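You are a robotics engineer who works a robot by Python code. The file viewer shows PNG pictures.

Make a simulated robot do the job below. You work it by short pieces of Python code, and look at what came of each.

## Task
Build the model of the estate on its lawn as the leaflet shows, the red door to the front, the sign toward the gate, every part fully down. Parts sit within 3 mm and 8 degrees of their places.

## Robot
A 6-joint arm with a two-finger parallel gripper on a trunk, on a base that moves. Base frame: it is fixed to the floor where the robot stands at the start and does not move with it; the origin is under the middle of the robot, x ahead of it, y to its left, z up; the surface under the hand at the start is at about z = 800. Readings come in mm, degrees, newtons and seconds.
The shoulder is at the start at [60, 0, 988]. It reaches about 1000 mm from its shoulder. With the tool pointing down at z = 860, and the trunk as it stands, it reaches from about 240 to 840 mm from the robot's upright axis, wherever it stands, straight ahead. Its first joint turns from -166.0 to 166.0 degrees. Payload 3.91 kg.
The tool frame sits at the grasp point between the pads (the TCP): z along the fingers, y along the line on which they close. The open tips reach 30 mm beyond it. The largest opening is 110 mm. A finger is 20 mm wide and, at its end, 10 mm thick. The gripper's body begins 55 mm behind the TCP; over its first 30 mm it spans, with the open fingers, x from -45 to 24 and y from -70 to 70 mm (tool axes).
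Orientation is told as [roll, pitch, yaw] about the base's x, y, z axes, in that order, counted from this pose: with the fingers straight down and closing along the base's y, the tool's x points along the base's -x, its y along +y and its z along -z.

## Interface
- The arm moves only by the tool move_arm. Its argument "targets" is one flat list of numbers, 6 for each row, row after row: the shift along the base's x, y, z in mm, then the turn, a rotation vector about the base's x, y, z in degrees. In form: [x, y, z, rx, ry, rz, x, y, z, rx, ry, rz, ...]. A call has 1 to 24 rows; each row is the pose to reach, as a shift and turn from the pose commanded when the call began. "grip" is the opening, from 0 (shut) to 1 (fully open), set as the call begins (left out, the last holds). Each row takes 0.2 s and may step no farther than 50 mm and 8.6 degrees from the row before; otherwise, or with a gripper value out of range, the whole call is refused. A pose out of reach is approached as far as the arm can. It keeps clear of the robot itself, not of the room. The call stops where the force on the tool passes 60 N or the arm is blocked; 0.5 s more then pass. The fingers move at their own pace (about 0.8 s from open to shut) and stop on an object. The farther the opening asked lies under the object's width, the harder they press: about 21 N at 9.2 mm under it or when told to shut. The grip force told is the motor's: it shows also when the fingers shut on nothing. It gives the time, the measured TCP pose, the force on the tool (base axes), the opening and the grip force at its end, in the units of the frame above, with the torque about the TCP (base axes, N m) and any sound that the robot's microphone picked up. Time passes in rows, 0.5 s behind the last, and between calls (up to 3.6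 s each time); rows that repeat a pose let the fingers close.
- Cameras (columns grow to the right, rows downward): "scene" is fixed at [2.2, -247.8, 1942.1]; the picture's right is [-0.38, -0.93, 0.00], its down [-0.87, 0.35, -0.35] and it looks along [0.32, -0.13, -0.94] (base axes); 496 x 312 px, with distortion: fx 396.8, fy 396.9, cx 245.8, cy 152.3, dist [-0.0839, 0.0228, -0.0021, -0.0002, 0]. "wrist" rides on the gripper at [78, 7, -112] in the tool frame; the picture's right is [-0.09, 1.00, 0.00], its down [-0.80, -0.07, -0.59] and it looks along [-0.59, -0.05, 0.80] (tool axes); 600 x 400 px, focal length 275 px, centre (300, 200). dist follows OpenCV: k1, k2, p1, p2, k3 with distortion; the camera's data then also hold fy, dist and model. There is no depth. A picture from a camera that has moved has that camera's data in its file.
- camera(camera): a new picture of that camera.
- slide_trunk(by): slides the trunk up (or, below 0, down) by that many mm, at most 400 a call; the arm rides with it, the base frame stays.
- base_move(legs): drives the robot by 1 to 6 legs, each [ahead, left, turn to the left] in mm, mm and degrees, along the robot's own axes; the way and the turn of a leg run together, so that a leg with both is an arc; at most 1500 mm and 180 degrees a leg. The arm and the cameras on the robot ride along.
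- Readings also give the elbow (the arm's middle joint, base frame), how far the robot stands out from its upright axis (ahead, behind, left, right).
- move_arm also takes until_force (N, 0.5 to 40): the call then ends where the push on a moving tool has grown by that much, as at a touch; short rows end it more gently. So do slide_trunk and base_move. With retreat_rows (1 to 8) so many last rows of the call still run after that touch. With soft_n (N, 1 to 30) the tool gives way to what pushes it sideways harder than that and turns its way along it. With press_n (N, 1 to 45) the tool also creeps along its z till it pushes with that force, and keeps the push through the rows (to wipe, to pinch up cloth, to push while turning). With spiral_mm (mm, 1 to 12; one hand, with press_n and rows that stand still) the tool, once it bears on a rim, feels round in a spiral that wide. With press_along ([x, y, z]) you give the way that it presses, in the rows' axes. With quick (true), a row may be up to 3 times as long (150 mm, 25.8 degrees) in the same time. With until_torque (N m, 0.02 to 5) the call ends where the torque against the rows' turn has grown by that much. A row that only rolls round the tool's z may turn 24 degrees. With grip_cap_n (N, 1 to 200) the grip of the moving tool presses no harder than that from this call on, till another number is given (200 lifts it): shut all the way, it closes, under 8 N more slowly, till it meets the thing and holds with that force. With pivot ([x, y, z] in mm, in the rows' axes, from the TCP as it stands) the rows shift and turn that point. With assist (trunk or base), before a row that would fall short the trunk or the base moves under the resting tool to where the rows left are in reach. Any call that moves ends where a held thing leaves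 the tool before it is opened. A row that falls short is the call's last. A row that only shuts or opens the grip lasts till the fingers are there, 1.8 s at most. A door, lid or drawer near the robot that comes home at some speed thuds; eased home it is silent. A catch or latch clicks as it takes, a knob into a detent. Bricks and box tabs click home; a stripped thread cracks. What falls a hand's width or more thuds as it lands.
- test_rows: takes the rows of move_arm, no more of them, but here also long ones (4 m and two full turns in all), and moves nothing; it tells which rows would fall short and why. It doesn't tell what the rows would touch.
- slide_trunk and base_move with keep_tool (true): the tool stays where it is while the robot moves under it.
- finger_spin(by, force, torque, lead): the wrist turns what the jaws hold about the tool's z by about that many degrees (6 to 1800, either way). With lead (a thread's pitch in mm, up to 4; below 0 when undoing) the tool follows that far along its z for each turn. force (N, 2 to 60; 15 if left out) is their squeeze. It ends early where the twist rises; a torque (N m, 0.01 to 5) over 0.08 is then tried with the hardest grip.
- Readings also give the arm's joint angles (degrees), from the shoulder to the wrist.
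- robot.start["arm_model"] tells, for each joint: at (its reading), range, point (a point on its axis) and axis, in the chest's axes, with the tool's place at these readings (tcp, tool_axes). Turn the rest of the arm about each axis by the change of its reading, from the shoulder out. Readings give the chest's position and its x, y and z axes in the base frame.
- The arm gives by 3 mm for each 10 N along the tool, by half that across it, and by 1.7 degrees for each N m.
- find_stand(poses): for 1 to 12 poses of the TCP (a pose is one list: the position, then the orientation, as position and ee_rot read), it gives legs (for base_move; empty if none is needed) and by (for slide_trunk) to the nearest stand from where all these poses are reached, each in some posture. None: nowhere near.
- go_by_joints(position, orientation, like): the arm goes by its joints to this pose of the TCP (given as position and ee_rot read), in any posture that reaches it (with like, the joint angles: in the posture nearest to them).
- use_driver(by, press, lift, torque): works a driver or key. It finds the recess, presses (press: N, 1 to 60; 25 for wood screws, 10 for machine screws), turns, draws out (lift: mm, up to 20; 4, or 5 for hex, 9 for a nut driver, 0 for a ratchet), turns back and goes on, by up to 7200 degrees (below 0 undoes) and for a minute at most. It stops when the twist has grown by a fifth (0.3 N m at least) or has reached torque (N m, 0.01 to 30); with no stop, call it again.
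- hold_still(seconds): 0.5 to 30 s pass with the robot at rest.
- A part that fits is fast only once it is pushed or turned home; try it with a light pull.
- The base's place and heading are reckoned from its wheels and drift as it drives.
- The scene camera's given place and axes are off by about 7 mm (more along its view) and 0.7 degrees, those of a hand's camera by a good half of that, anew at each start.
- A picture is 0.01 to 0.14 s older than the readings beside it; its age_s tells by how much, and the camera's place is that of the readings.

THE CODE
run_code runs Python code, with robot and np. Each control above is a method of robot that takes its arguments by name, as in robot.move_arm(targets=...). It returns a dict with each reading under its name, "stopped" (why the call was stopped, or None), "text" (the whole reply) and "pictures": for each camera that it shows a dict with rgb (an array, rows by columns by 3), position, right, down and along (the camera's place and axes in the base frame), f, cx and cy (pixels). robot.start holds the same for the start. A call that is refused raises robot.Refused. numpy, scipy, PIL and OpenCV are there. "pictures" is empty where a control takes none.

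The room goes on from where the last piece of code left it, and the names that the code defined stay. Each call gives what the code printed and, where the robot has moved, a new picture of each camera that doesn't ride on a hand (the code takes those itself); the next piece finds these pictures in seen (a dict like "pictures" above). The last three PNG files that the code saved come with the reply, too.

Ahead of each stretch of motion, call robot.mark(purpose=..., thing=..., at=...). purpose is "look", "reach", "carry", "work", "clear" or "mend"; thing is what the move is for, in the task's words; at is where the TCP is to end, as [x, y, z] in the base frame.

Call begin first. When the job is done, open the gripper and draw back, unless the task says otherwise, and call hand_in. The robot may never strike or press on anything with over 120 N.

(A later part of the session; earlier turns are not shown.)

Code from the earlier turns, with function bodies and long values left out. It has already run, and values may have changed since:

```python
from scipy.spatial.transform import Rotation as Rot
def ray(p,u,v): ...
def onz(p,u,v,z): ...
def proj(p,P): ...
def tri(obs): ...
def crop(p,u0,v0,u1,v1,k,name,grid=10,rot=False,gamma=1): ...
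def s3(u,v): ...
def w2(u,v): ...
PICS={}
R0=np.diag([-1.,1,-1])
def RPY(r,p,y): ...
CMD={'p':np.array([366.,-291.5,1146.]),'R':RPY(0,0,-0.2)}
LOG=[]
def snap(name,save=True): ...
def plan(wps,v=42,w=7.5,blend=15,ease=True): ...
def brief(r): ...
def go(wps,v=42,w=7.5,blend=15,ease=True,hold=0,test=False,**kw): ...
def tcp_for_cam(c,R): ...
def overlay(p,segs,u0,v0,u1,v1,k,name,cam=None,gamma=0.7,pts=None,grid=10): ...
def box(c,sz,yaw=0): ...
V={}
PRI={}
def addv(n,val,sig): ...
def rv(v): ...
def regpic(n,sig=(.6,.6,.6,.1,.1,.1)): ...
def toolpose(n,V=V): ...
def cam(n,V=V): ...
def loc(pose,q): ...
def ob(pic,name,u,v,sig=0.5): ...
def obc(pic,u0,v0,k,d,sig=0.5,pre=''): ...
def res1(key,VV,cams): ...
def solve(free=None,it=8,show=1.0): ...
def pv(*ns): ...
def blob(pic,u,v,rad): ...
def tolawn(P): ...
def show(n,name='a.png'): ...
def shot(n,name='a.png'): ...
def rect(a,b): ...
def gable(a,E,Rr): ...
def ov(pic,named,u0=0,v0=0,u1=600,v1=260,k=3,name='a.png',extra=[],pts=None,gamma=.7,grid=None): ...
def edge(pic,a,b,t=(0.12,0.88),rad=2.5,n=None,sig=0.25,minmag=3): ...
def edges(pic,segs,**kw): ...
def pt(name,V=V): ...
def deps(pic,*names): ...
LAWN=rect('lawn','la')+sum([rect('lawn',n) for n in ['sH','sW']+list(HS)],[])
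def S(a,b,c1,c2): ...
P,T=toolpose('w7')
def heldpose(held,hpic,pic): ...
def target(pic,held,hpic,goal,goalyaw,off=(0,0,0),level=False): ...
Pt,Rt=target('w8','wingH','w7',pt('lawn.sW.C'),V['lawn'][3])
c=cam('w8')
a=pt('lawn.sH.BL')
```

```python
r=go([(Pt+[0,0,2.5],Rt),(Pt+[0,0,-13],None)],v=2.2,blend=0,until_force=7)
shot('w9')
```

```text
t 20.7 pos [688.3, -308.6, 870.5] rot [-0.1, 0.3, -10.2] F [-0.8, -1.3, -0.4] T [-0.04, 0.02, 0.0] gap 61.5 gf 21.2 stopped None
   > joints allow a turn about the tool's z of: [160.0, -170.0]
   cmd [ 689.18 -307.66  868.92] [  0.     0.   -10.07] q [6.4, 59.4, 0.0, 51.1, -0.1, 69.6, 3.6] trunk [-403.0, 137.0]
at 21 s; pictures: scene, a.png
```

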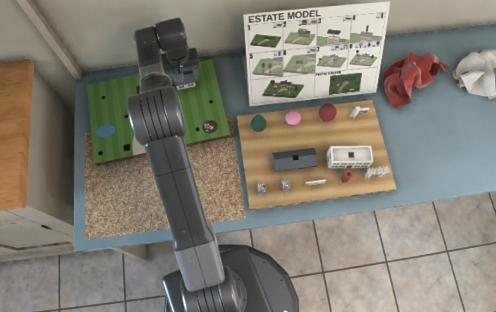

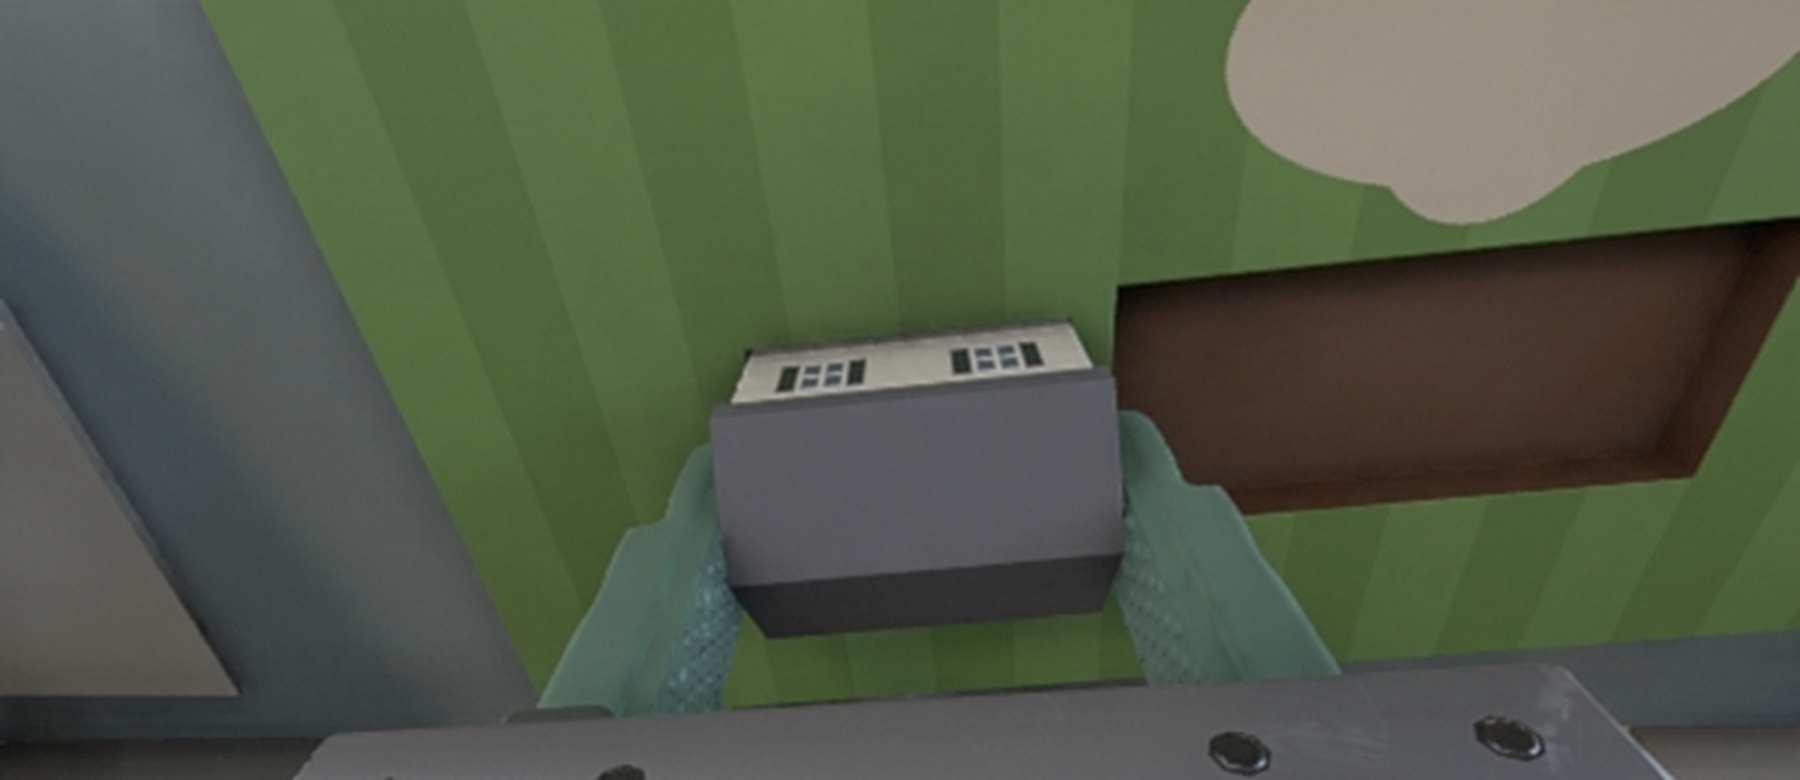

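```python
keep=CMD['p'].copy();keepR=CMD['R']
r=go([(CMD['p']+[0,0,-3.5],None)],v=1.2,blend=0,ease=False,until_force=8)
shot('w10')
```

```text
!! stopped; CMD from reading
t 22.2 pos [688.6, -308.5, 870.4] rot [-0.3, 0.1, -10.3] F [-0.9, -2.9, 1.0] T [-0.1, 0.02, 0.0] gap 61.4 gf 20.8 stopped stopped in row 3: the force on the tool changed by as much as was asked; the commanded pose now lies on the row's line, as far along as the tool got
   > joints allow a turn about the tool's z of: [160.0, -170.0]
   > stopped in row 3: the force on the tool changed by as much as was asked; the commanded pose now lies on the row's line, as far along as the tool got
   cmd [ 688.6 -308.5  870.4] [ -0.3   0.1 -10.3] q [6.4, 59.4, 0.0, 51.1, -0.2, 69.5, 3.7] trunk [-403.0, 137.0]
at 22 s; pictures: scene, a.png
```

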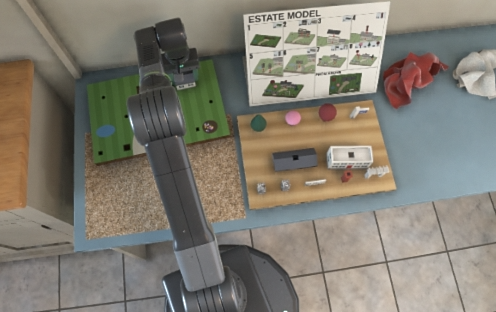

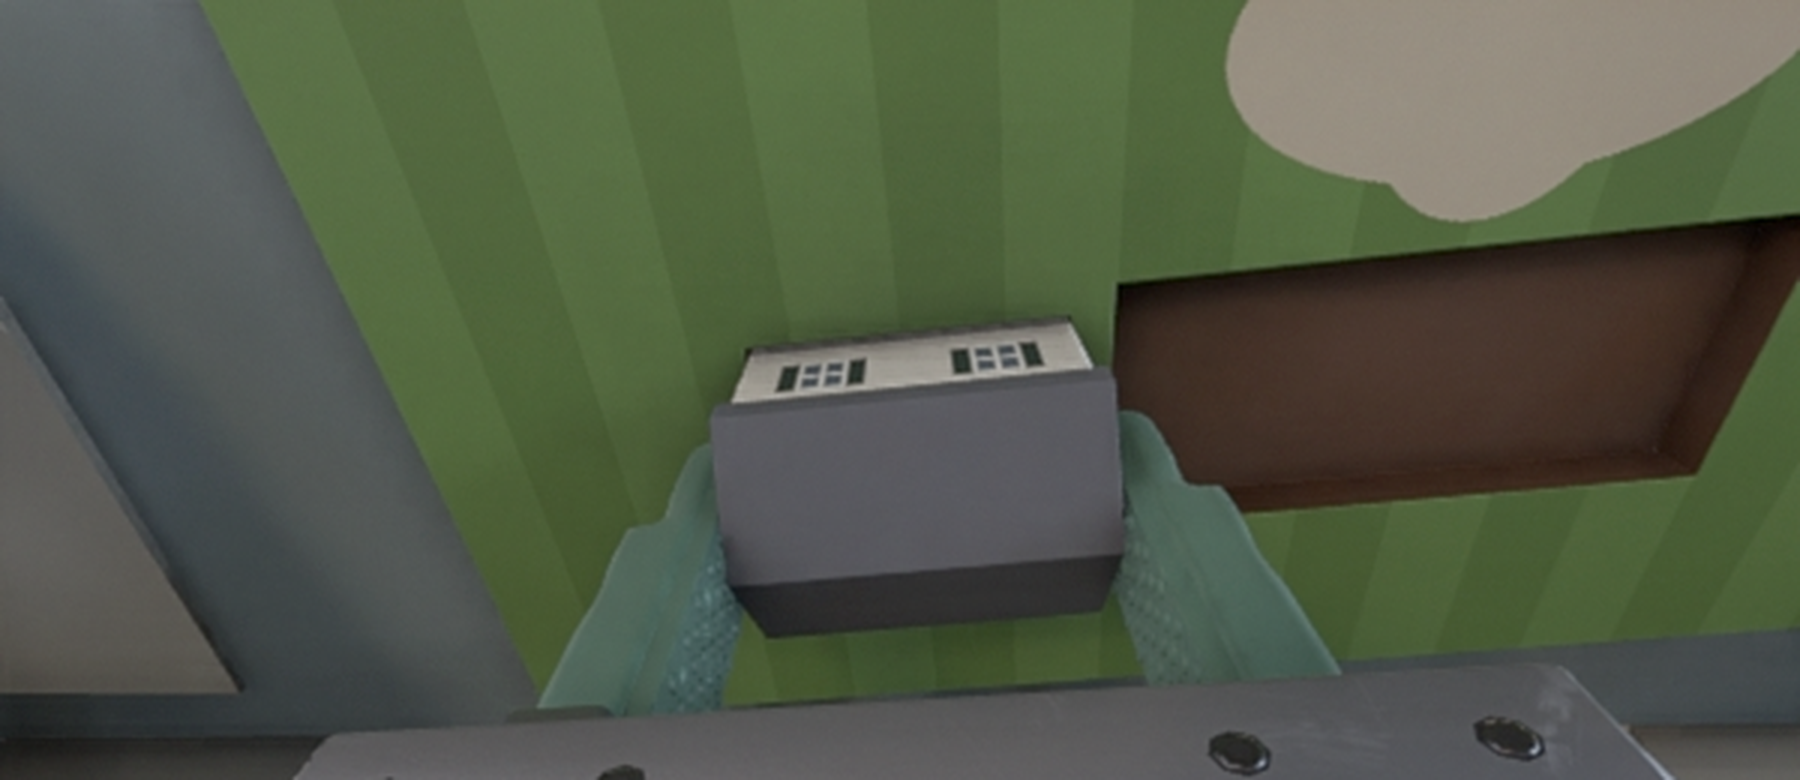

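```python
CMD['p']=np.array([keep[0],keep[1],869.2]);CMD['R']=keepR
def go(wps,v=42,w=7.5,blend=15,ease=True,hold=0,pre=0,test=False,**kw):
    rows,P,R=plan(wps,v,w,blend,ease)
    if hold: rows=np.r_[rows,np.repeat(rows[-1:],hold,0)]
    if pre: rows=np.r_[np.zeros((pre,6)),rows]
    if test:
        print(len(rows),robot.test_rows(targets=[float(x) for x in rows.ravel()])['text']); return
    assert len(rows)<=24,len(rows)
    r=robot.move_arm(targets=[round(float(x),3) for x in rows.ravel()],**kw)
    if r['stopped']:
        A=np.r_[np.zeros((1,6)),rows];u=np.linspace(0,len(rows),2001)
        X=np.stack([np.interp(u,np.arange(len(A)),A[:,k]) for k in range(6)],1)
        j=np.argmin(np.linalg.norm((CMD['p']+X[:,:3]-(np.array(r['position'])-[-1,-.3,.8]))*[.3,.3,1],axis=1))
        CMD['p']=CMD['p']+X[j,:3];CMD['R']=Rot.from_rotvec(X[j,3:],degrees=True)*CMD['R']
    else: CMD['p']=P.copy(); CMD['R']=R
    LOG.append(dict(cmd=CMD['p'].copy(),R=CMD['R'],pos=np.array(r['position']),rot=np.array(r['ee_rot']),q=r['joint angles'],chest=r['chest position'],stopped=r['stopped'],trunk=r['trunk travel left (down, up)'],gap=r['finger_gap']))
    print('t',r['clock'],'pos',r['position'],'rot',r['ee_rot'],'F',r['ft_force'],'T',r['torque'],'gap',r['finger_gap'],'gf',r['gripper_force'])
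    for l in r['text'].split('\n'):
        if not l.startswith(('clock','position','ee_rot','ft_force','torque','finger_gap','gripper_force','joint angles','elbow','trunk travel','robot x','stands out','chest ','joints allow')): print('   >',l)
    print('   cmd',CMD['p'],CMD['R'].as_euler('xyz',degrees=True),'q',r['joint angles'],'trunk',r['trunk travel left (down, up)'])
    return r
a=pt('lawn.sH.BL');b=pt('lawn.sH.FL')
ov('w10',LAWN,500,60,600,170,10,'a.png',gamma=.5,pts=[q-[0,0,d] for q in (a,b) for d in (8,10,12,14)])
h,M=heldpose('wingH','w7','w10');print(h,V['lawn'][2]-h[2])
ov('w10',LAWN,230,95,390,145,9,'b.png',gamma=.6,pts=[h+M@[-20,s_*30,z] for s_ in (-1,1) for z in (0,12,14,16)])
```

```text
[ 687.03 -308.54  812.36] 12.383025959557813
at 22 s; pictures: a.png, b.png
```

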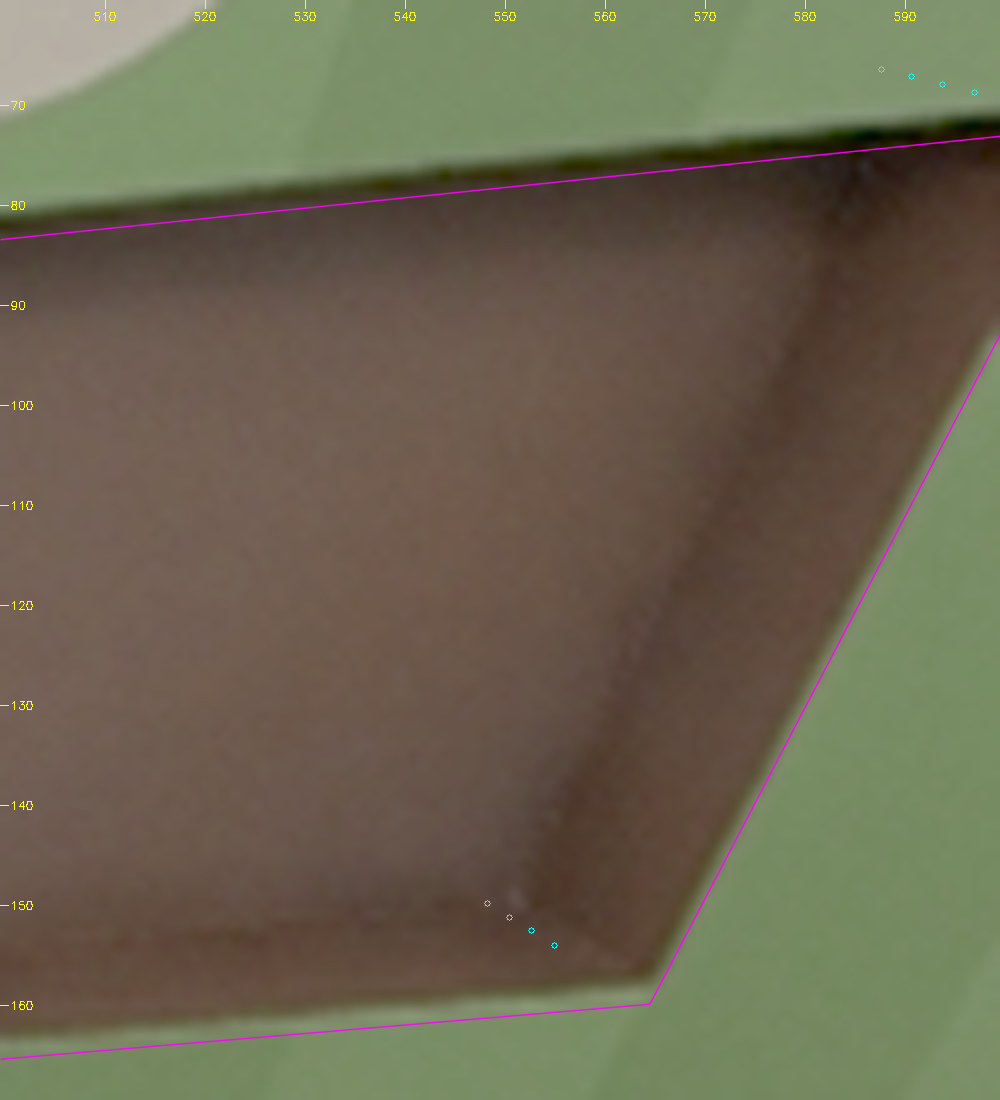

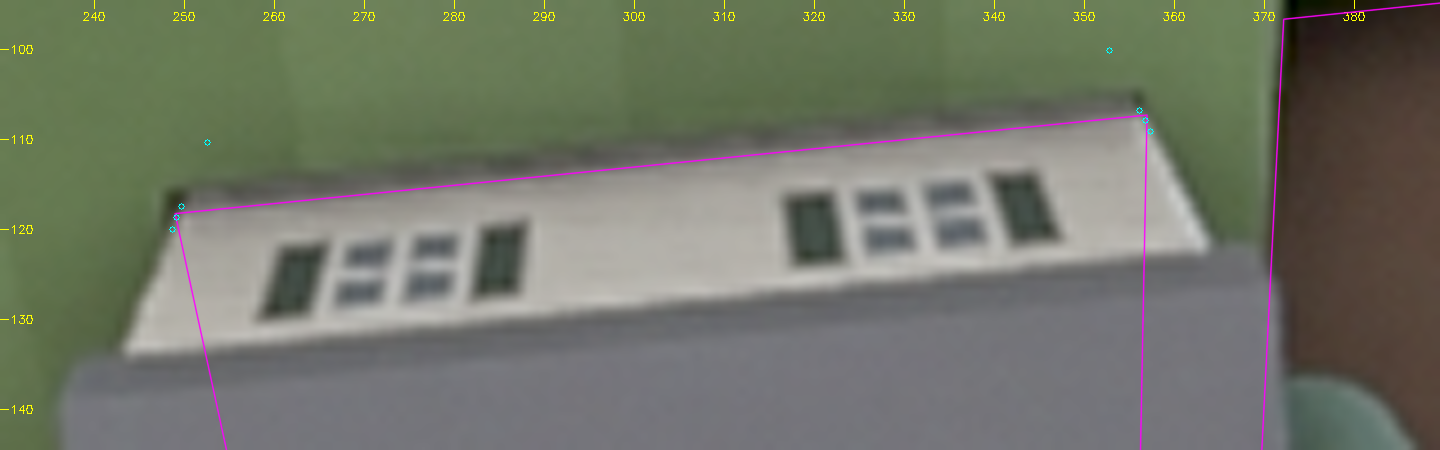

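```python
c=cam('tool')
for uv in [(424,134),(431,138),(446,156),(461,158),(482,181),(522,220)]:
    o,d=ray(c,*uv);print(o+d*(9-o[0])/d[0])
robot.mark(purpose='clear',thing='the wing of the house',at=[689,-308,945])
r=go([(CMD['p']+[0,0,75],None)],grip=78/110,pre=1,v=30)
shot('w11','b.png')
robot.mark(purpose='reach',thing='the house',at=[252,-671,880])
r=go([([470,-430,1000],(0,0,-55)),([252.3,-670.9,985],(0,0,-111.8))],grip=68/110,blend=30,w=8)
shot('w12')
```

```text
[ 9.   63.37 30.39]
[ 9.   64.98 24.95]
[ 9.   64.28  5.14]
[ 9.   69.71  2.36]
[  9.    69.02 -16.7 ]
[  9.    69.48 -40.23]
t 23.9 pos [689.4, -307.5, 944.3] rot [-0.3, 0.2, -10.3] F [-0.2, -0.9, 0.2] T [0.02, -0.02, -0.01] gap 77.8 gf 0.1
   cmd [ 689.18 -307.66  944.2 ] [  0.     0.   -10.07] q [6.4, 55.0, 0.0, 47.1, -0.2, 78.0, 3.7] trunk [-403.0, 137.0]
t 28.1 pos [253.0, -670.1, 985.6] rot [0.0, 0.1, -111.6] F [0.5, -0.4, 0.6] T [-0.03, -0.01, -0.02] gap 67.9 gf 0.1
   cmd [ 252.3 -670.9  985. ] [   0.     0.  -111.8] q [59.6, 37.3, 0.0, 72.4, 0.1, 70.3, 51.7] trunk [-403.0, 137.0]
at 28 s; pictures: scene, b.png, a.png
```

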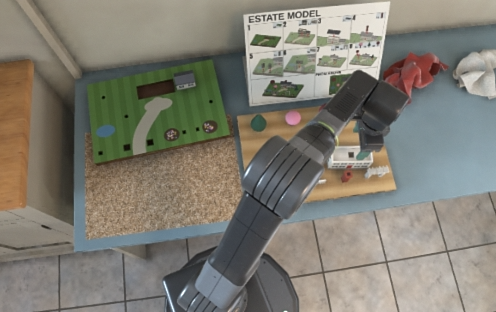

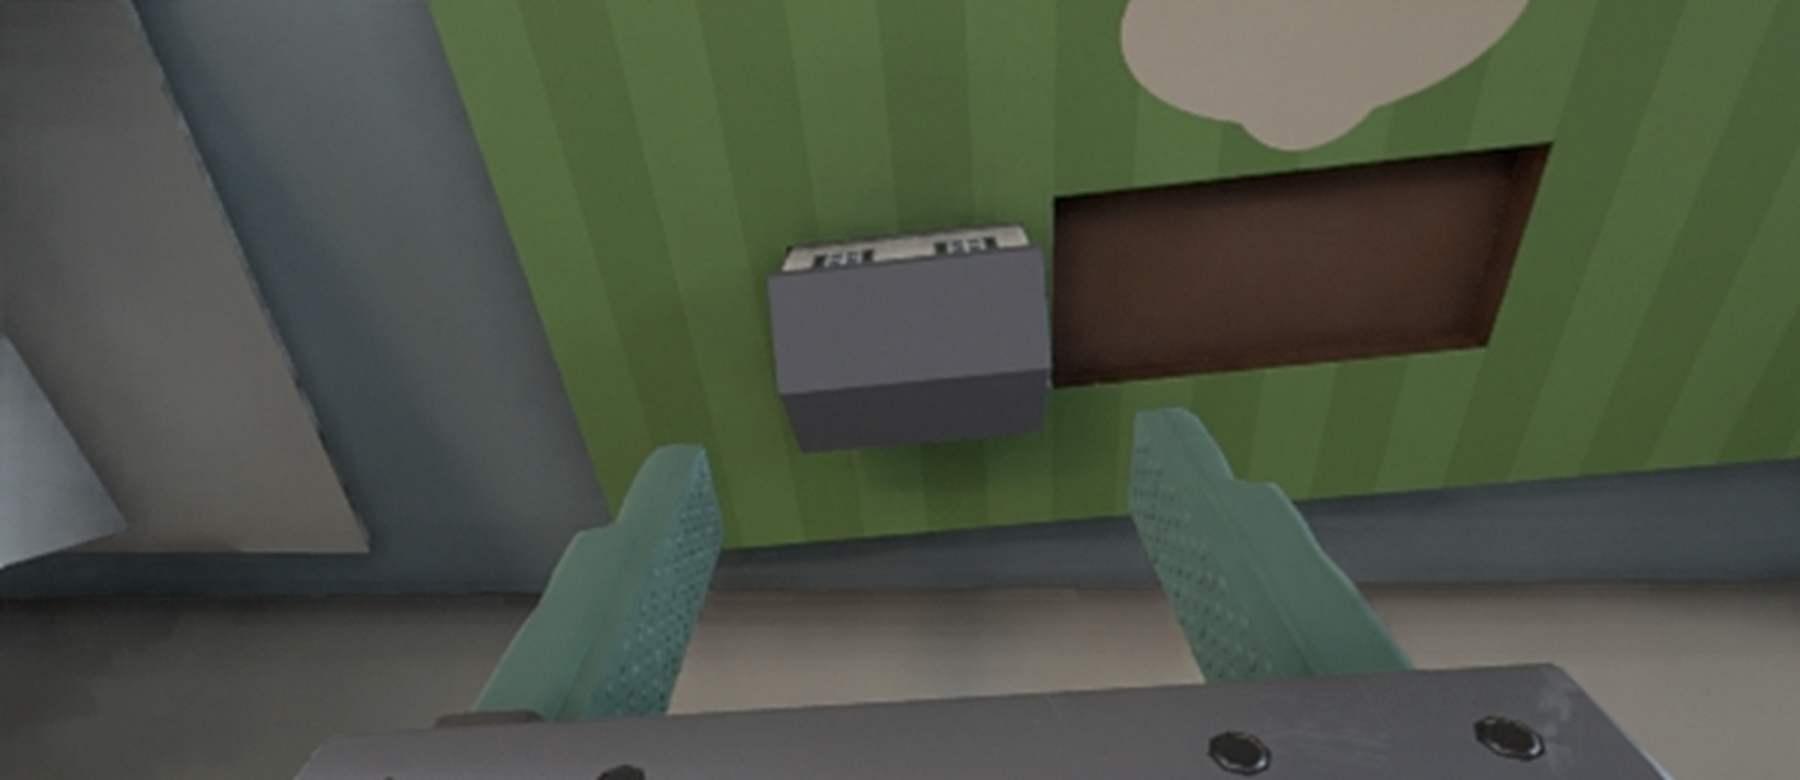

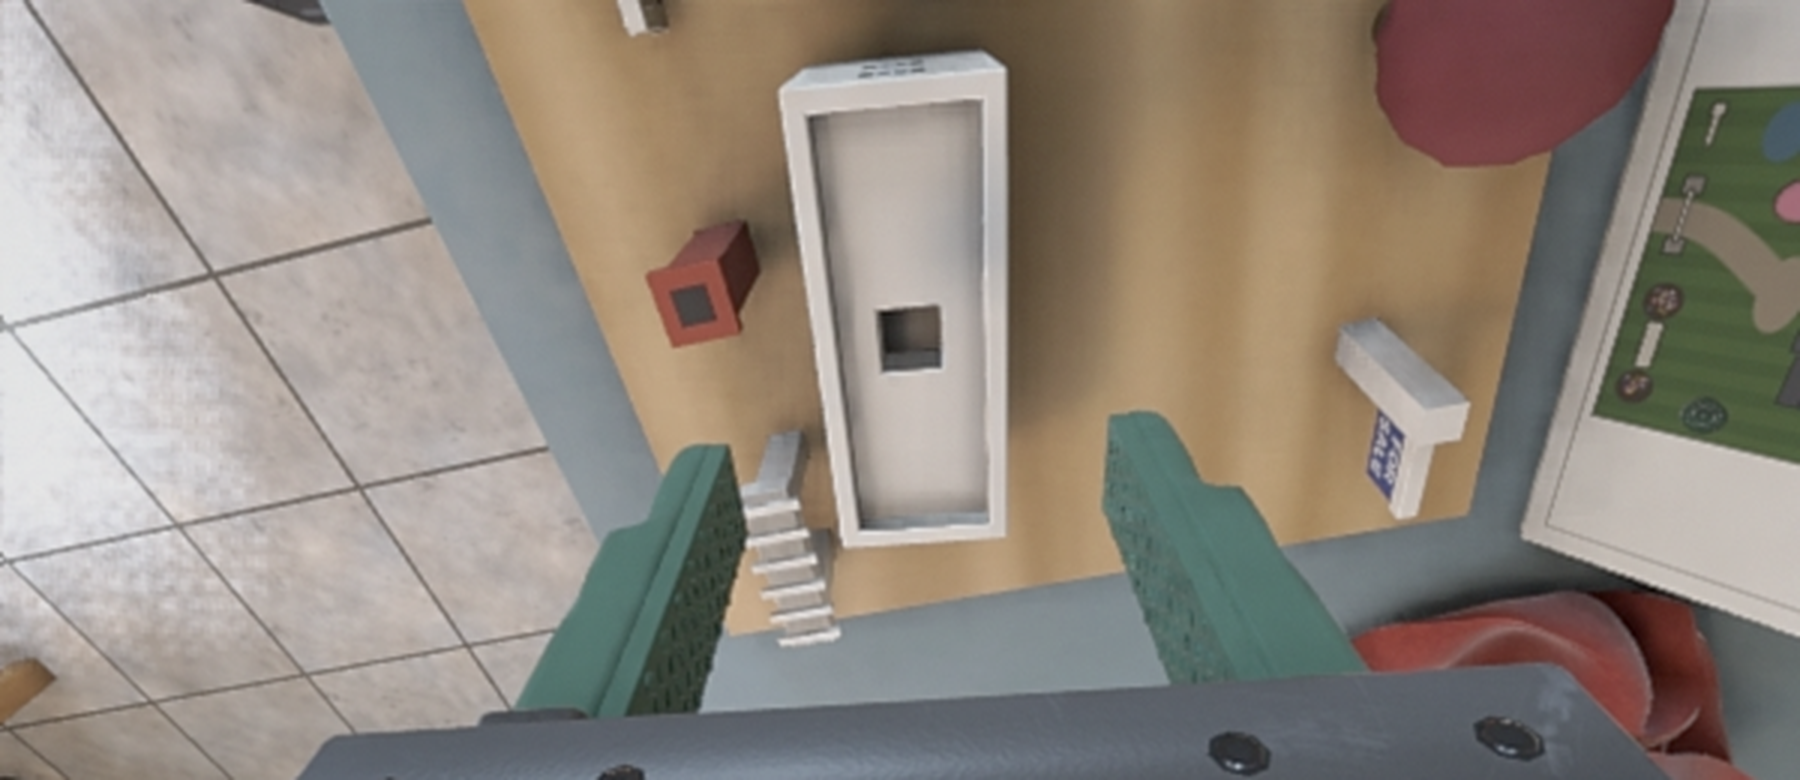

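```python
ov('w12',rect('house','hT')+rect('tray','tr'),200,0,400,225,5,'a.png')
addv('chim',[198,-632,-14.5],[30,30,10]);addv('cT',[19,19,70],[5,5,20]);addv('cB',[15,15,0],[3,3,1e-6])
addv('hI',[38,108,66],[5,5,5]);addv('hH',[16,16,57],[5,5,10])
obc('w12',0,0,3,{'chim.cT.FL':(646,273),'chim.cT.BL':(720,257),'chim.cT.BR':(740,334),'chim.cT.FR':(673,348),'chim.cB.BL':(746,221),'chim.cB.BR':(761,268),'chim.cB.FL':(696,231),'tray.tr.BR':(1468,515),'tray.tr.FR':(731,636),
 'house.hI.FL':(807,116),'house.hI.BL':(985,98),'house.hI.BR':(988,523),'house.hI.FR':(859,531),'house.hH.FL':(876,310),'house.hH.BL':(940,305),'house.hH.BR':(943,367),'house.hH.FR':(882,372)},.6)
obc('w3',0,0,3,{'chim.cT.BL':(892,41),'chim.cT.BR':(820,60)},.6)
obc('w3',190,25,7,{'house.hI.FR':(119,289),'house.hI.FL':(1046,198),'house.hI.BL':(1044,544),'house.hI.BR':(200,615),'house.hH.FR':(526,339),'house.hH.FL':(662,328),'house.hH.BL':(676,472),'house.hH.BR':(546,482)})
obc('S0',232,95,8,{'chim.cT.C':(933,631)})
solve()
for k in range(2):
    edges('w12',[S('house','hT','FL','FR'),S('house','hT','BL','BR'),S('house','hT','FR','BR')])
    edges('w11',[S('lawn','sH','FL','FR'),S('lawn','sH','FL','BL'),S('lawn','sH','BL','BR')],rad=3.5-k*1.5)
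    edges('w11',[S('lawn','sH','FR','BR')],t=(.08,.5),rad=3)
    edges('w11',[S('lawn','la','BR','FR')],t=(.06,.48),rad=3);edges('w11',[S('lawn','la','BR','BL')],t=(.48,.85),rad=3)
    solve()
pv('he','fing','tray','lawn','house','hT','hI','hH','chim','cT','cB','d_w12','d_w11')
print(RPY(0,0,-V['house'][2]).apply(np.r_[V['chim'][:2]-V['house'][:2],0]))
```

```text
rms 0.4603100328320262
   ('w0', 'tray.tr.BL') [1.02 0.83]
   ('w0', 'roof.rE.BL') [-1.1   0.43]
rms 0.45262777749080396
   ('w0', 'tray.tr.BL') [1.06 0.85]
   ('w0', 'roof.rE.BL') [-1.08  0.44]
   ('w12', 'chim.cT.BL') [-1.03  0.27]
   ('w12', 'house.hI.BL') [-1.1   0.28]
rms 0.45271483769461135
   ('w0', 'tray.tr.BL') [1.06 0.85]
   ('w0', 'roof.rE.BL') [-1.08  0.44]
   ('w12', 'chim.cT.BL') [-1.03  0.27]
   ('w12', 'house.hI.BL') [-1.1   0.29]
he [-4.46 -4.66  3.24  0.09  0.01 -0.3 ] +- [0.49 0.28 0.98 0.08 0.1  0.08]
fing [ 9.42  0.59 30.18] +- [0.14 0.26 0.86]
tray [ 317.2  -595.95  815.23  -14.57] +- [0.66 0.65 1.14 0.12]
lawn [ 634.69 -190.83  825.37   -9.04] +- [0.72 0.6  1.34 0.1 ]
house [ 251.08 -670.74  -21.88] +- [0.39 0.39 0.11]
hT [ 49.96 120.1   66.22] +- [0.21 0.4  0.64]
hI [ 39.01 108.68  66.59] +- [0.33 0.49 0.87]
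hH [16.87 16.73 59.65] +- [0.32 0.33 0.89]
chim [ 203.23 -638.14  -15.15] +- [0.5  0.45 0.75]
cT [19.33 19.83 55.42] +- [0.47 0.39 1.05]
cB [16.44 14.88  0.  ] +- [0.68 0.64 0.  ]
d_w12 [ 0.35  0.17 -0.17  0.01  0.    0.08] +- [0.48 0.41 0.44 0.09 0.09 0.08]
d_w11 [ 0.62 -0.05 -0.04  0.03 -0.04 -0.02] +- [0.38 0.37 0.37 0.08 0.09 0.08]
[-56.55  12.42   0.  ]
at 28 s; pictures: a.png
```

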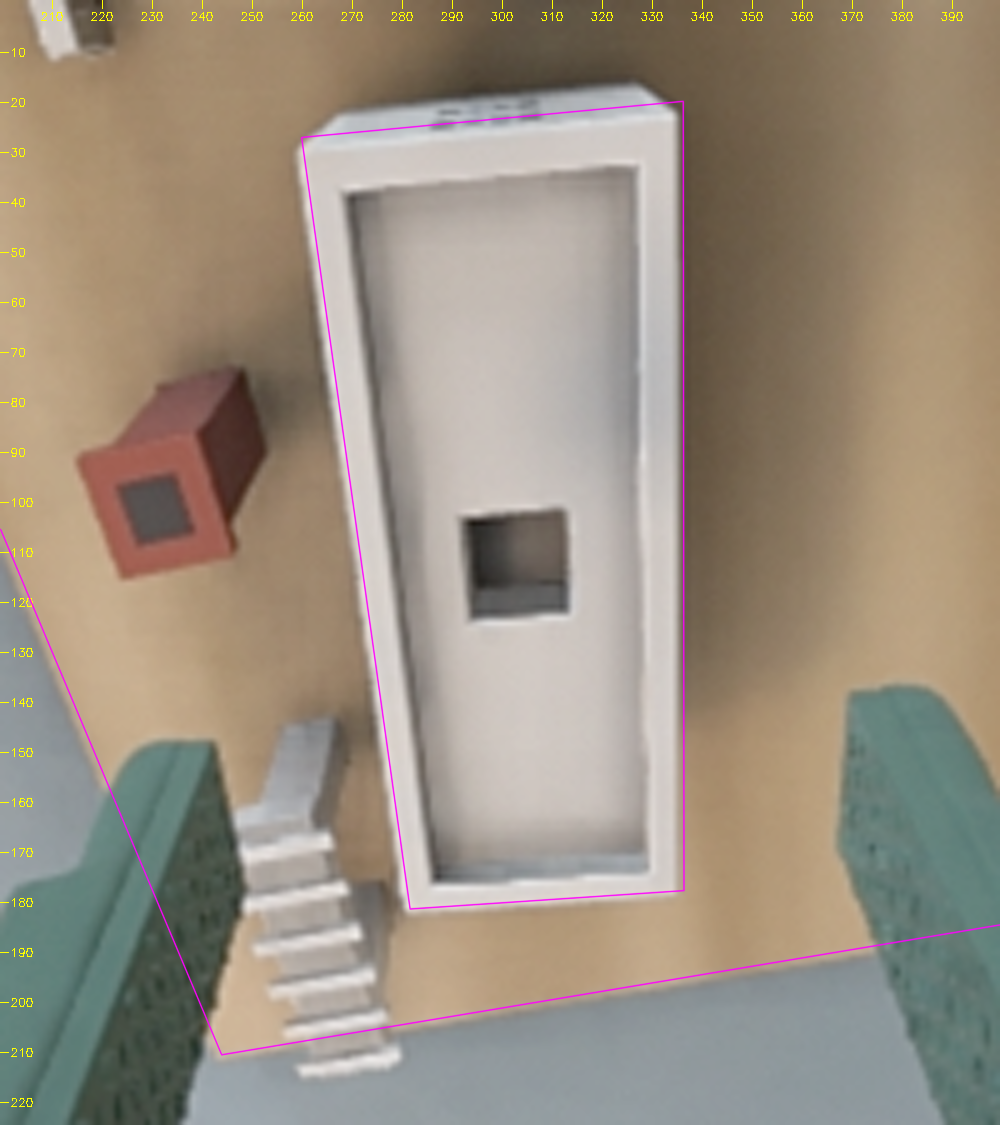

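```python
def gtarget(pic,xy,z,yaw):
    Pc,Rc=PICS[pic]['cmd'];P,T=toolpose(pic)
    dy=Rot.from_matrix(T@R0).as_euler('xyz',degrees=True)[2]-Rc.as_euler('xyz',degrees=True)[2]
    Pn=np.array([xy[0],xy[1],z])+(Pc-P);print('cmd-actual',Pc-P,'dyaw',dy,'->',Pn)
    return Pn,RPY(0,0,yaw-dy)
Pt,Rt=gtarget('w12',V['house'],885,V['house'][2]-90)
r=go([([Pt[0],Pt[1],925],Rt)],grip=60/110,v=30)
shot('w13');ov('w13',rect('house','hT')+rect('chim','cT'),150,0,450,250,4,'a.png')
```

```text
cmd-actual [-0.37 -0.76  0.46] dyaw 0.1792157828203642 -> [ 250.71 -671.5   885.46]
t 29.3 pos [250.6, -671.6, 926.5] rot [-0.1, 0.2, -112.2] F [0.2, -0.5, -0.2] T [0.02, 0.01, -0.01] gap 59.6 gf 0.1
   cmd [ 250.71 -671.5   925.  ] [   0.      0.   -112.06] q [59.9, 41.6, 0.0, 75.9, 0.1, 62.6, 51.9] trunk [-403.0, 137.0]
at 29 s; pictures: scene, a.png
```

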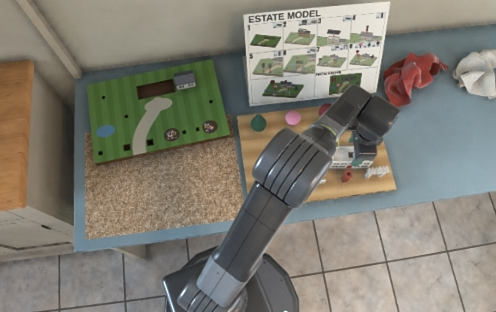

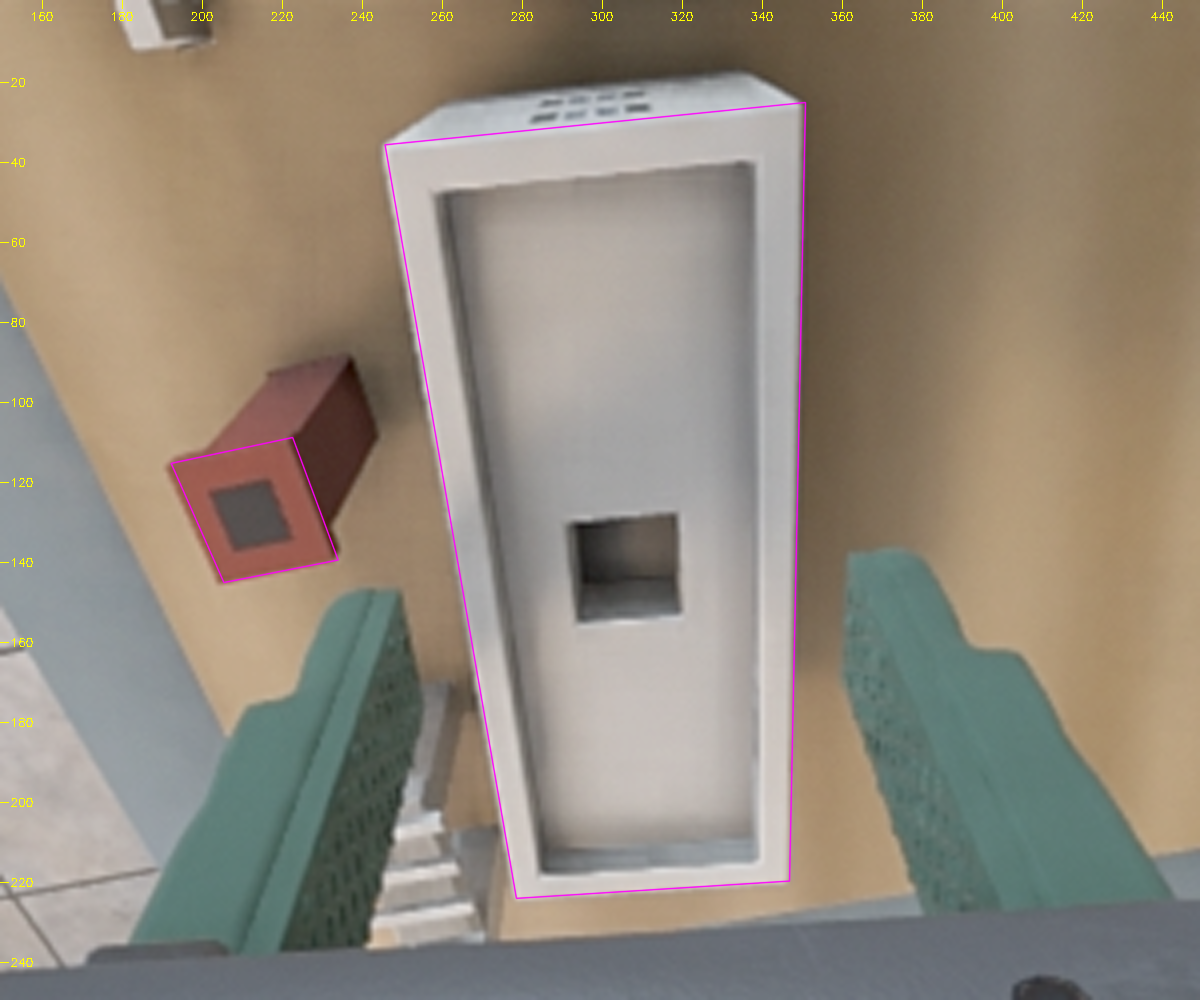

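```python
edges('w13',[S('house','hT','FL','FR'),S('house','hT','BL','BR'),S('house','hT','FR','BR')]+rect('house','hI')+rect('house','hH')+[S('chim','cT','FL','FR'),S('chim','cT','FR','BR'),S('chim','cT','BL','BR')])
edges('w13',[S('house','hB','FL','BL')])
solve()
pv('house','hT','hI','hH','hB','d_w13')
Pt,Rt=gtarget('w13',V['house'],885,V['house'][2]-90)
r=go([(Pt,Rt)],v=22)
def close(n=1,**kw): return go([(CMD['p'],None)],ease=False,hold=n-1,grip=0.0,**kw)
if not r['stopped'] and abs(r['ft_force'][2])<3:
    r=close()
shot('w14');ov('w14',rect('house','hT')+rect('chim','cT'),150,0,450,250,4,'a.png')
```

```text
rms 0.4566214538783803
   ('w0', 'tray.tr.BL') [1.01 0.84]
   ('w0', 'roof.rE.BL') [-1.1   0.44]
   ('w12', 'chim.cT.BL') [-1.05  0.26]
house [ 251.06 -670.62  -21.9 ] +- [0.32 0.36 0.1 ]
hT [ 49.83 120.06  66.17] +- [0.18 0.39 0.61]
hI [ 39.26 108.83  66.55] +- [0.2  0.43 0.69]
hH [16.93 16.87 59.39] +- [0.16 0.16 0.7 ]
hB [ 49.34 118.6    0.  ] +- [1.29 0.58 0.  ]
d_w13 [ 0.17 -0.37 -0.61  0.   -0.03 -0.01] +- [0.38 0.33 0.35 0.09 0.1  0.08]
cmd-actual [0.17 0.18 0.74] dyaw -0.07127126320156663 -> [ 251.24 -670.43  885.74]
t 30.4 pos [249.7, -669.7, 885.7] rot [-0.1, 0.3, -112.2] F [0.5, 0.3, 0.1] T [-0.01, 0.0, -0.01] gap 59.6 gf 0.1
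   cmd [ 251.24 -670.43  885.74] [   0.      0.   -111.82] q [59.7, 44.6, 0.0, 78.1, 0.1, 57.5, 52.1] trunk [-403.0, 137.0]
t 31.5 pos [249.3, -669.7, 886.1] rot [-0.1, 0.2, -111.7] F [0.3, 0.5, 2.1] T [0.11, -0.08, 0.08] gap 49.9 gf 20.9
   > mean force: [-0.61, -0.14, 1.3]
   cmd [ 251.24 -670.43  885.74] [   0.      0.   -111.82] q [59.7, 44.5, 0.0, 78.1, 0.0, 57.5, 51.9] trunk [-403.0, 137.0]
at 32 s; pictures: scene, a.png
```

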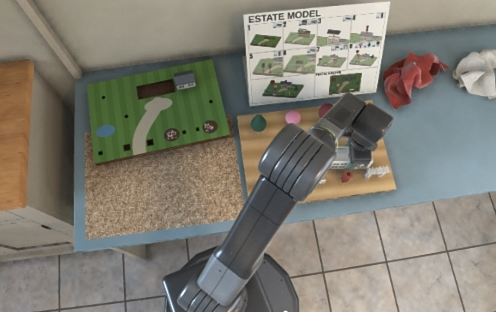

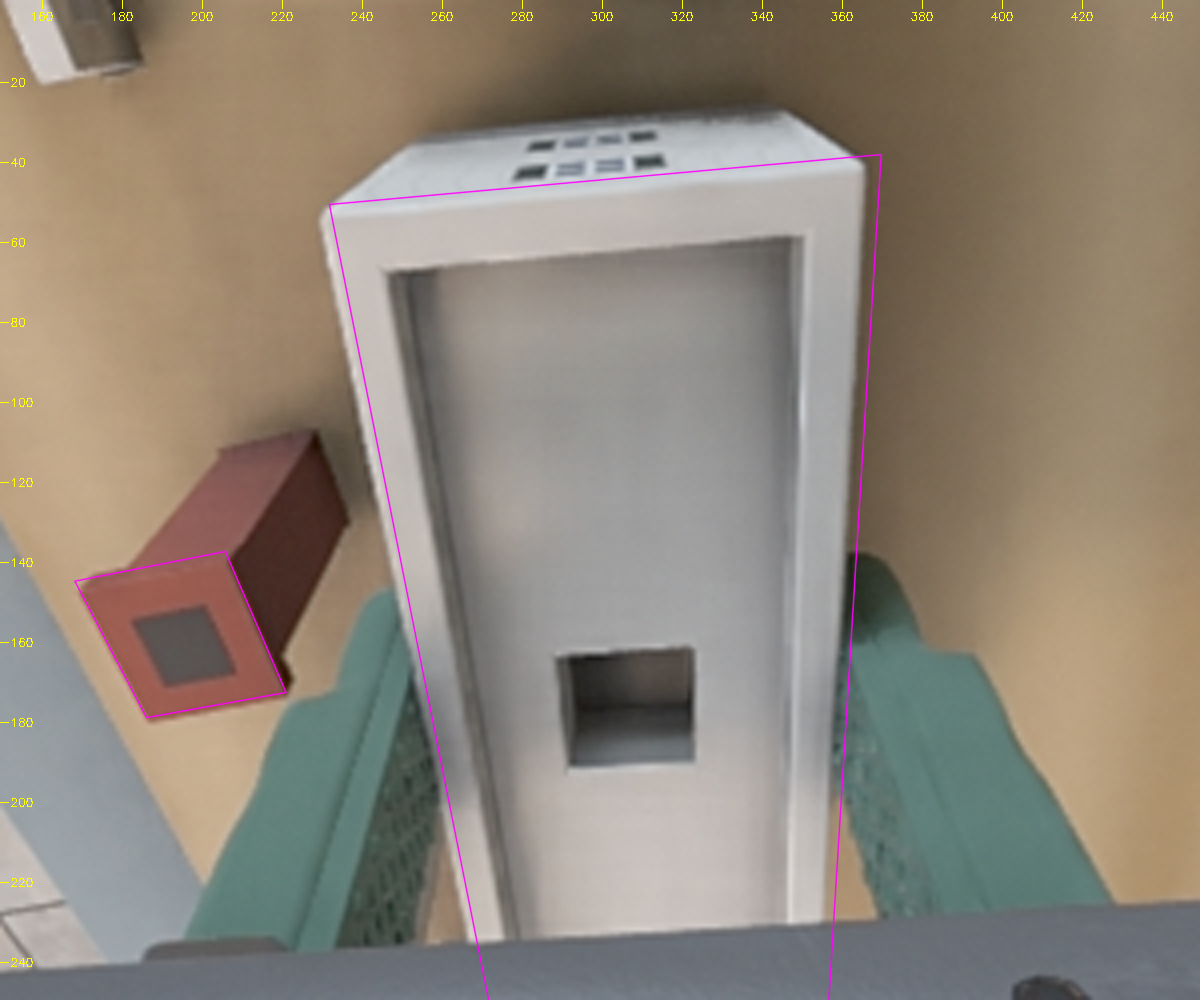

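```python
c=pt('lawn.sH.C');print(c)
robot.mark(purpose='carry',thing='the house',at=[float(c[0]),float(c[1]),884])
r=go([([252,-669.5,995],None),([470,-410,1005],(0,0,-105)),([c[0]-55,c[1],975],(0,0,-99))],blend=16)
shot('w15');ov('w15',LAWN,name='a.png')
```

```text
[ 702.6  -210.97  825.35]
t 36.3 pos [648.7, -213.4, 974.8] rot [-0.1, 0.1, -99.1] F [0.7, -1.0, -2.4] T [-0.01, 0.0, 0.0] gap 49.9 gf 21.4
   cmd [ 647.6  -210.97  975.  ] [  0.   0. -99.] q [-1.9, 46.0, 0.0, 58.8, 0.2, 75.2, 100.7] trunk [-403.0, 137.0]
at 36 s; pictures: scene, a.png
```

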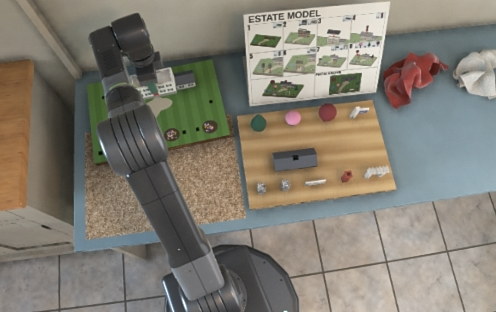

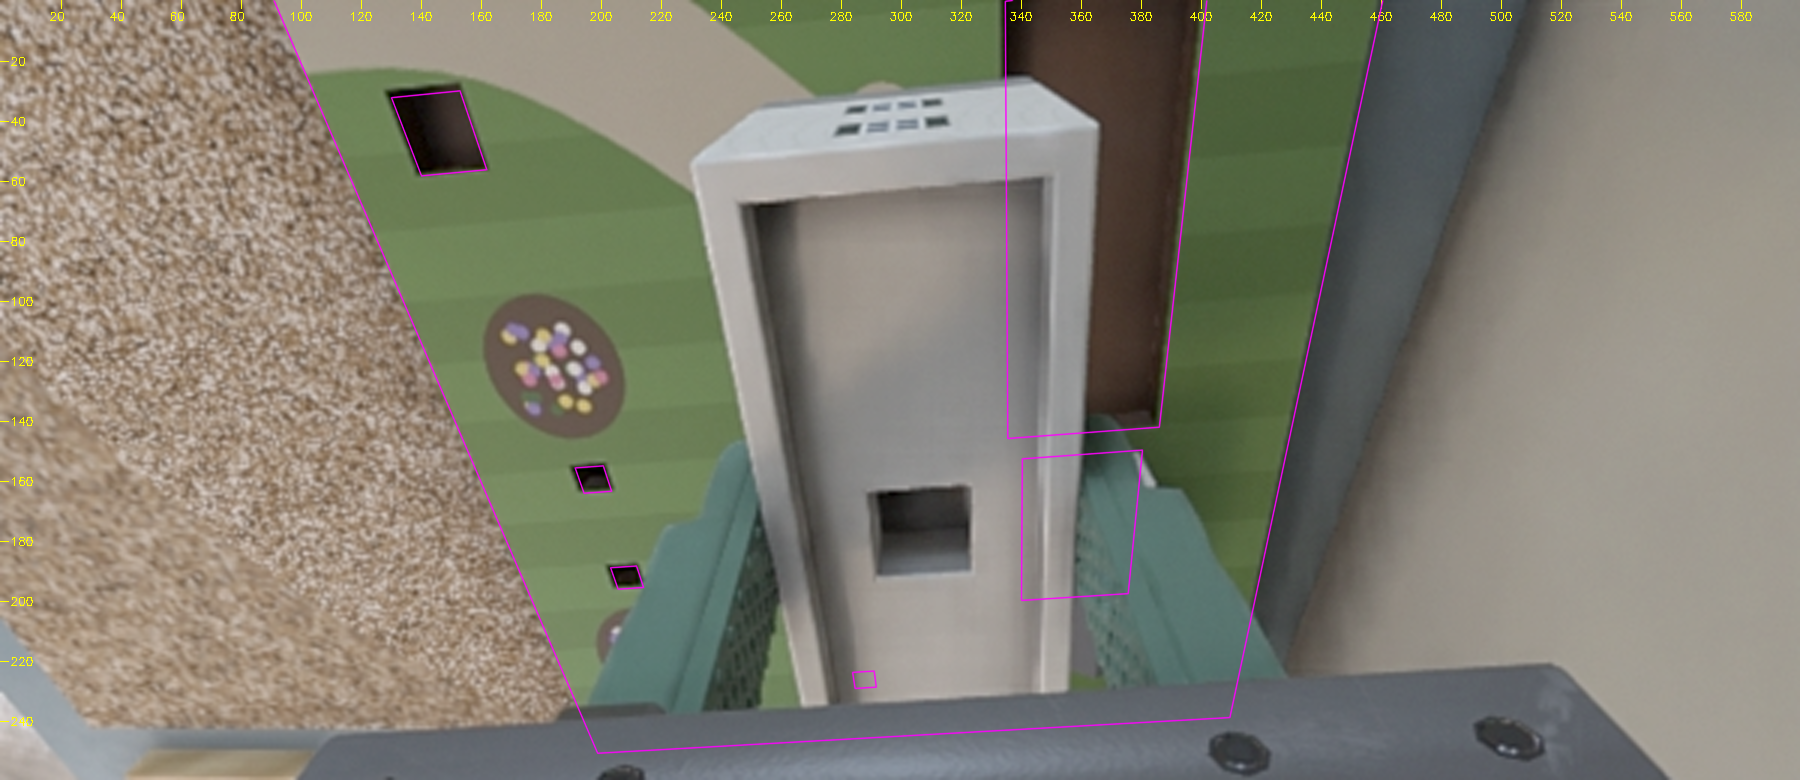

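```python
def held(n,pic,dz,yaw,sig=(3,3,1.2,.5,.5,2)):
    P,T=toolpose(pic);addv(n,[P[0],P[1],P[2]-dz,0,0,yaw],sig)
held('houseH','w15',toolpose('w14')[0][2]-V['tray'][2],-9)
obc('w15',0,0,3,{'houseH.hT.FL':(691,164),'houseH.hT.BL':(1099,125),'houseH.hH.FR':(875,579),'houseH.hH.BR':(971,572)},1.)
solve()
for k in range(2):
    rad=3-k
    edges('w15',rect('lawn','sPR')+rect('lawn','sA1')+rect('lawn','sA2'),t=(.2,.8),rad=rad)
    edges('w15',[S('lawn','sH','BL','BR')],rad=rad);edges('w15',[S('lawn','sH','FL','FR')],t=(.02,.11),rad=rad)
    edges('w15',[S('lawn','la','BL','BR'),S('lawn','la','FL','FR')],t=(.41,.8),rad=rad)
    edges('w15',[S('houseH','hT','FL','FR'),S('houseH','hT','BL','BR'),S('houseH','hI','FL','FR')],t=(.03,.72),rad=rad)
    edges('w15',[S('houseH','hI','FL','BL'),S('houseH','hB','FL','BL')]+rect('houseH','hH'),rad=rad)
    solve(show=1.2)
pv('he','lawn','la','sH','sPR','sA1','sA2','houseH','hT','hB','d_w15')
Pt,Rt=target('w15','houseH','w15',pt('lawn.sH.C'),V['lawn'][3])
```

```text
rms 0.4556416640430037
   ('w0', 'tray.tr.BL') [1.01 0.83]
   ('w0', 'roof.rE.BL') [-1.11  0.44]
   ('w12', 'chim.cT.BL') [-1.05  0.26]
rms 0.5142133241406477
   ('w0', 'roof.rE.BL') [-1.21  0.46]
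   ('w15', 'houseH.hT.FL') [-0.64 -1.64]
   ('w15', 'lawn.la.FL', 'lawn.la.FR') [-0.5  -0.22  1.46 -0.76  1.23]
rms 0.4766490497326349
   ('w0', 'roof.rE.BL') [-1.21  0.47]
   ('w15', 'houseH.hT.FL') [-0.65 -1.62]
he [-4.33 -4.71  3.08  0.07  0.01 -0.32] +- [0.4  0.26 0.82 0.07 0.08 0.07]
lawn [ 634.64 -190.49  825.15   -9.01] +- [0.47 0.55 0.99 0.09]
la [279.85 418.32   0.  ] +- [0.61 1.06 0.  ]
sH [ 50.87 120.74   0.    70.05  -9.28] +- [0.17 0.4  0.   0.21 0.51]
sPR [  20.78   20.69    0.   -109.94   34.53] +- [0.22 0.18 0.   0.32 0.52]
sA1 [  12.59   10.5     0.   -100.06  -73.54] +- [0.28 0.29 0.   0.28 0.49]
sA2 [  12.15   10.32    0.   -100.01 -115.58] +- [0.3  0.34 0.   0.3  0.51]
houseH [ 647.86 -213.3   904.51   -0.33    0.27   -9.27] +- [0.62 0.53 0.82 0.18 0.44 0.13]
hT [ 49.83 119.93  66.26] +- [0.18 0.38 0.59]
hB [ 49.24 118.79   0.  ] +- [1.28 0.55 0.  ]
d_w15 [ 0.42 -0.37  0.41  0.01 -0.05  0.  ] +- [0.44 0.45 0.41 0.09 0.09 0.08]
goal - part [ 54.52   2.67 -79.36] dyaw 0.2563378833441927 part rpy [-0.37  0.21 -9.27]
target [ 702.11 -208.29  895.64] [  0.     0.   -98.74]
at 36 s; pictures: none, as the robot has not moved
```

```python
r=go([(Pt+[0,0.5,60],Rt),(Pt+[0,0,4],Rt)],v=24,blend=8)
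shot('w16');ov('w16',LAWN,name='a.png');ov('w16',LAWN,225,10,385,70,9,name='b.png')
```

```text
t 38.1 pos [702.7, -209.9, 900.8] rot [0.2, 0.0, -98.6] F [-0.6, -0.3, -1.8] T [0.01, -0.01, -0.04] gap 49.9 gf 20.6
   cmd [ 702.11 -208.29  899.64] [  0.     0.   -98.74] q [-2.2, 57.0, 0.0, 50.6, 0.0, 72.1, 100.6] trunk [-403.0, 137.0]
at 38 s; pictures: scene, a.png, b.png
```

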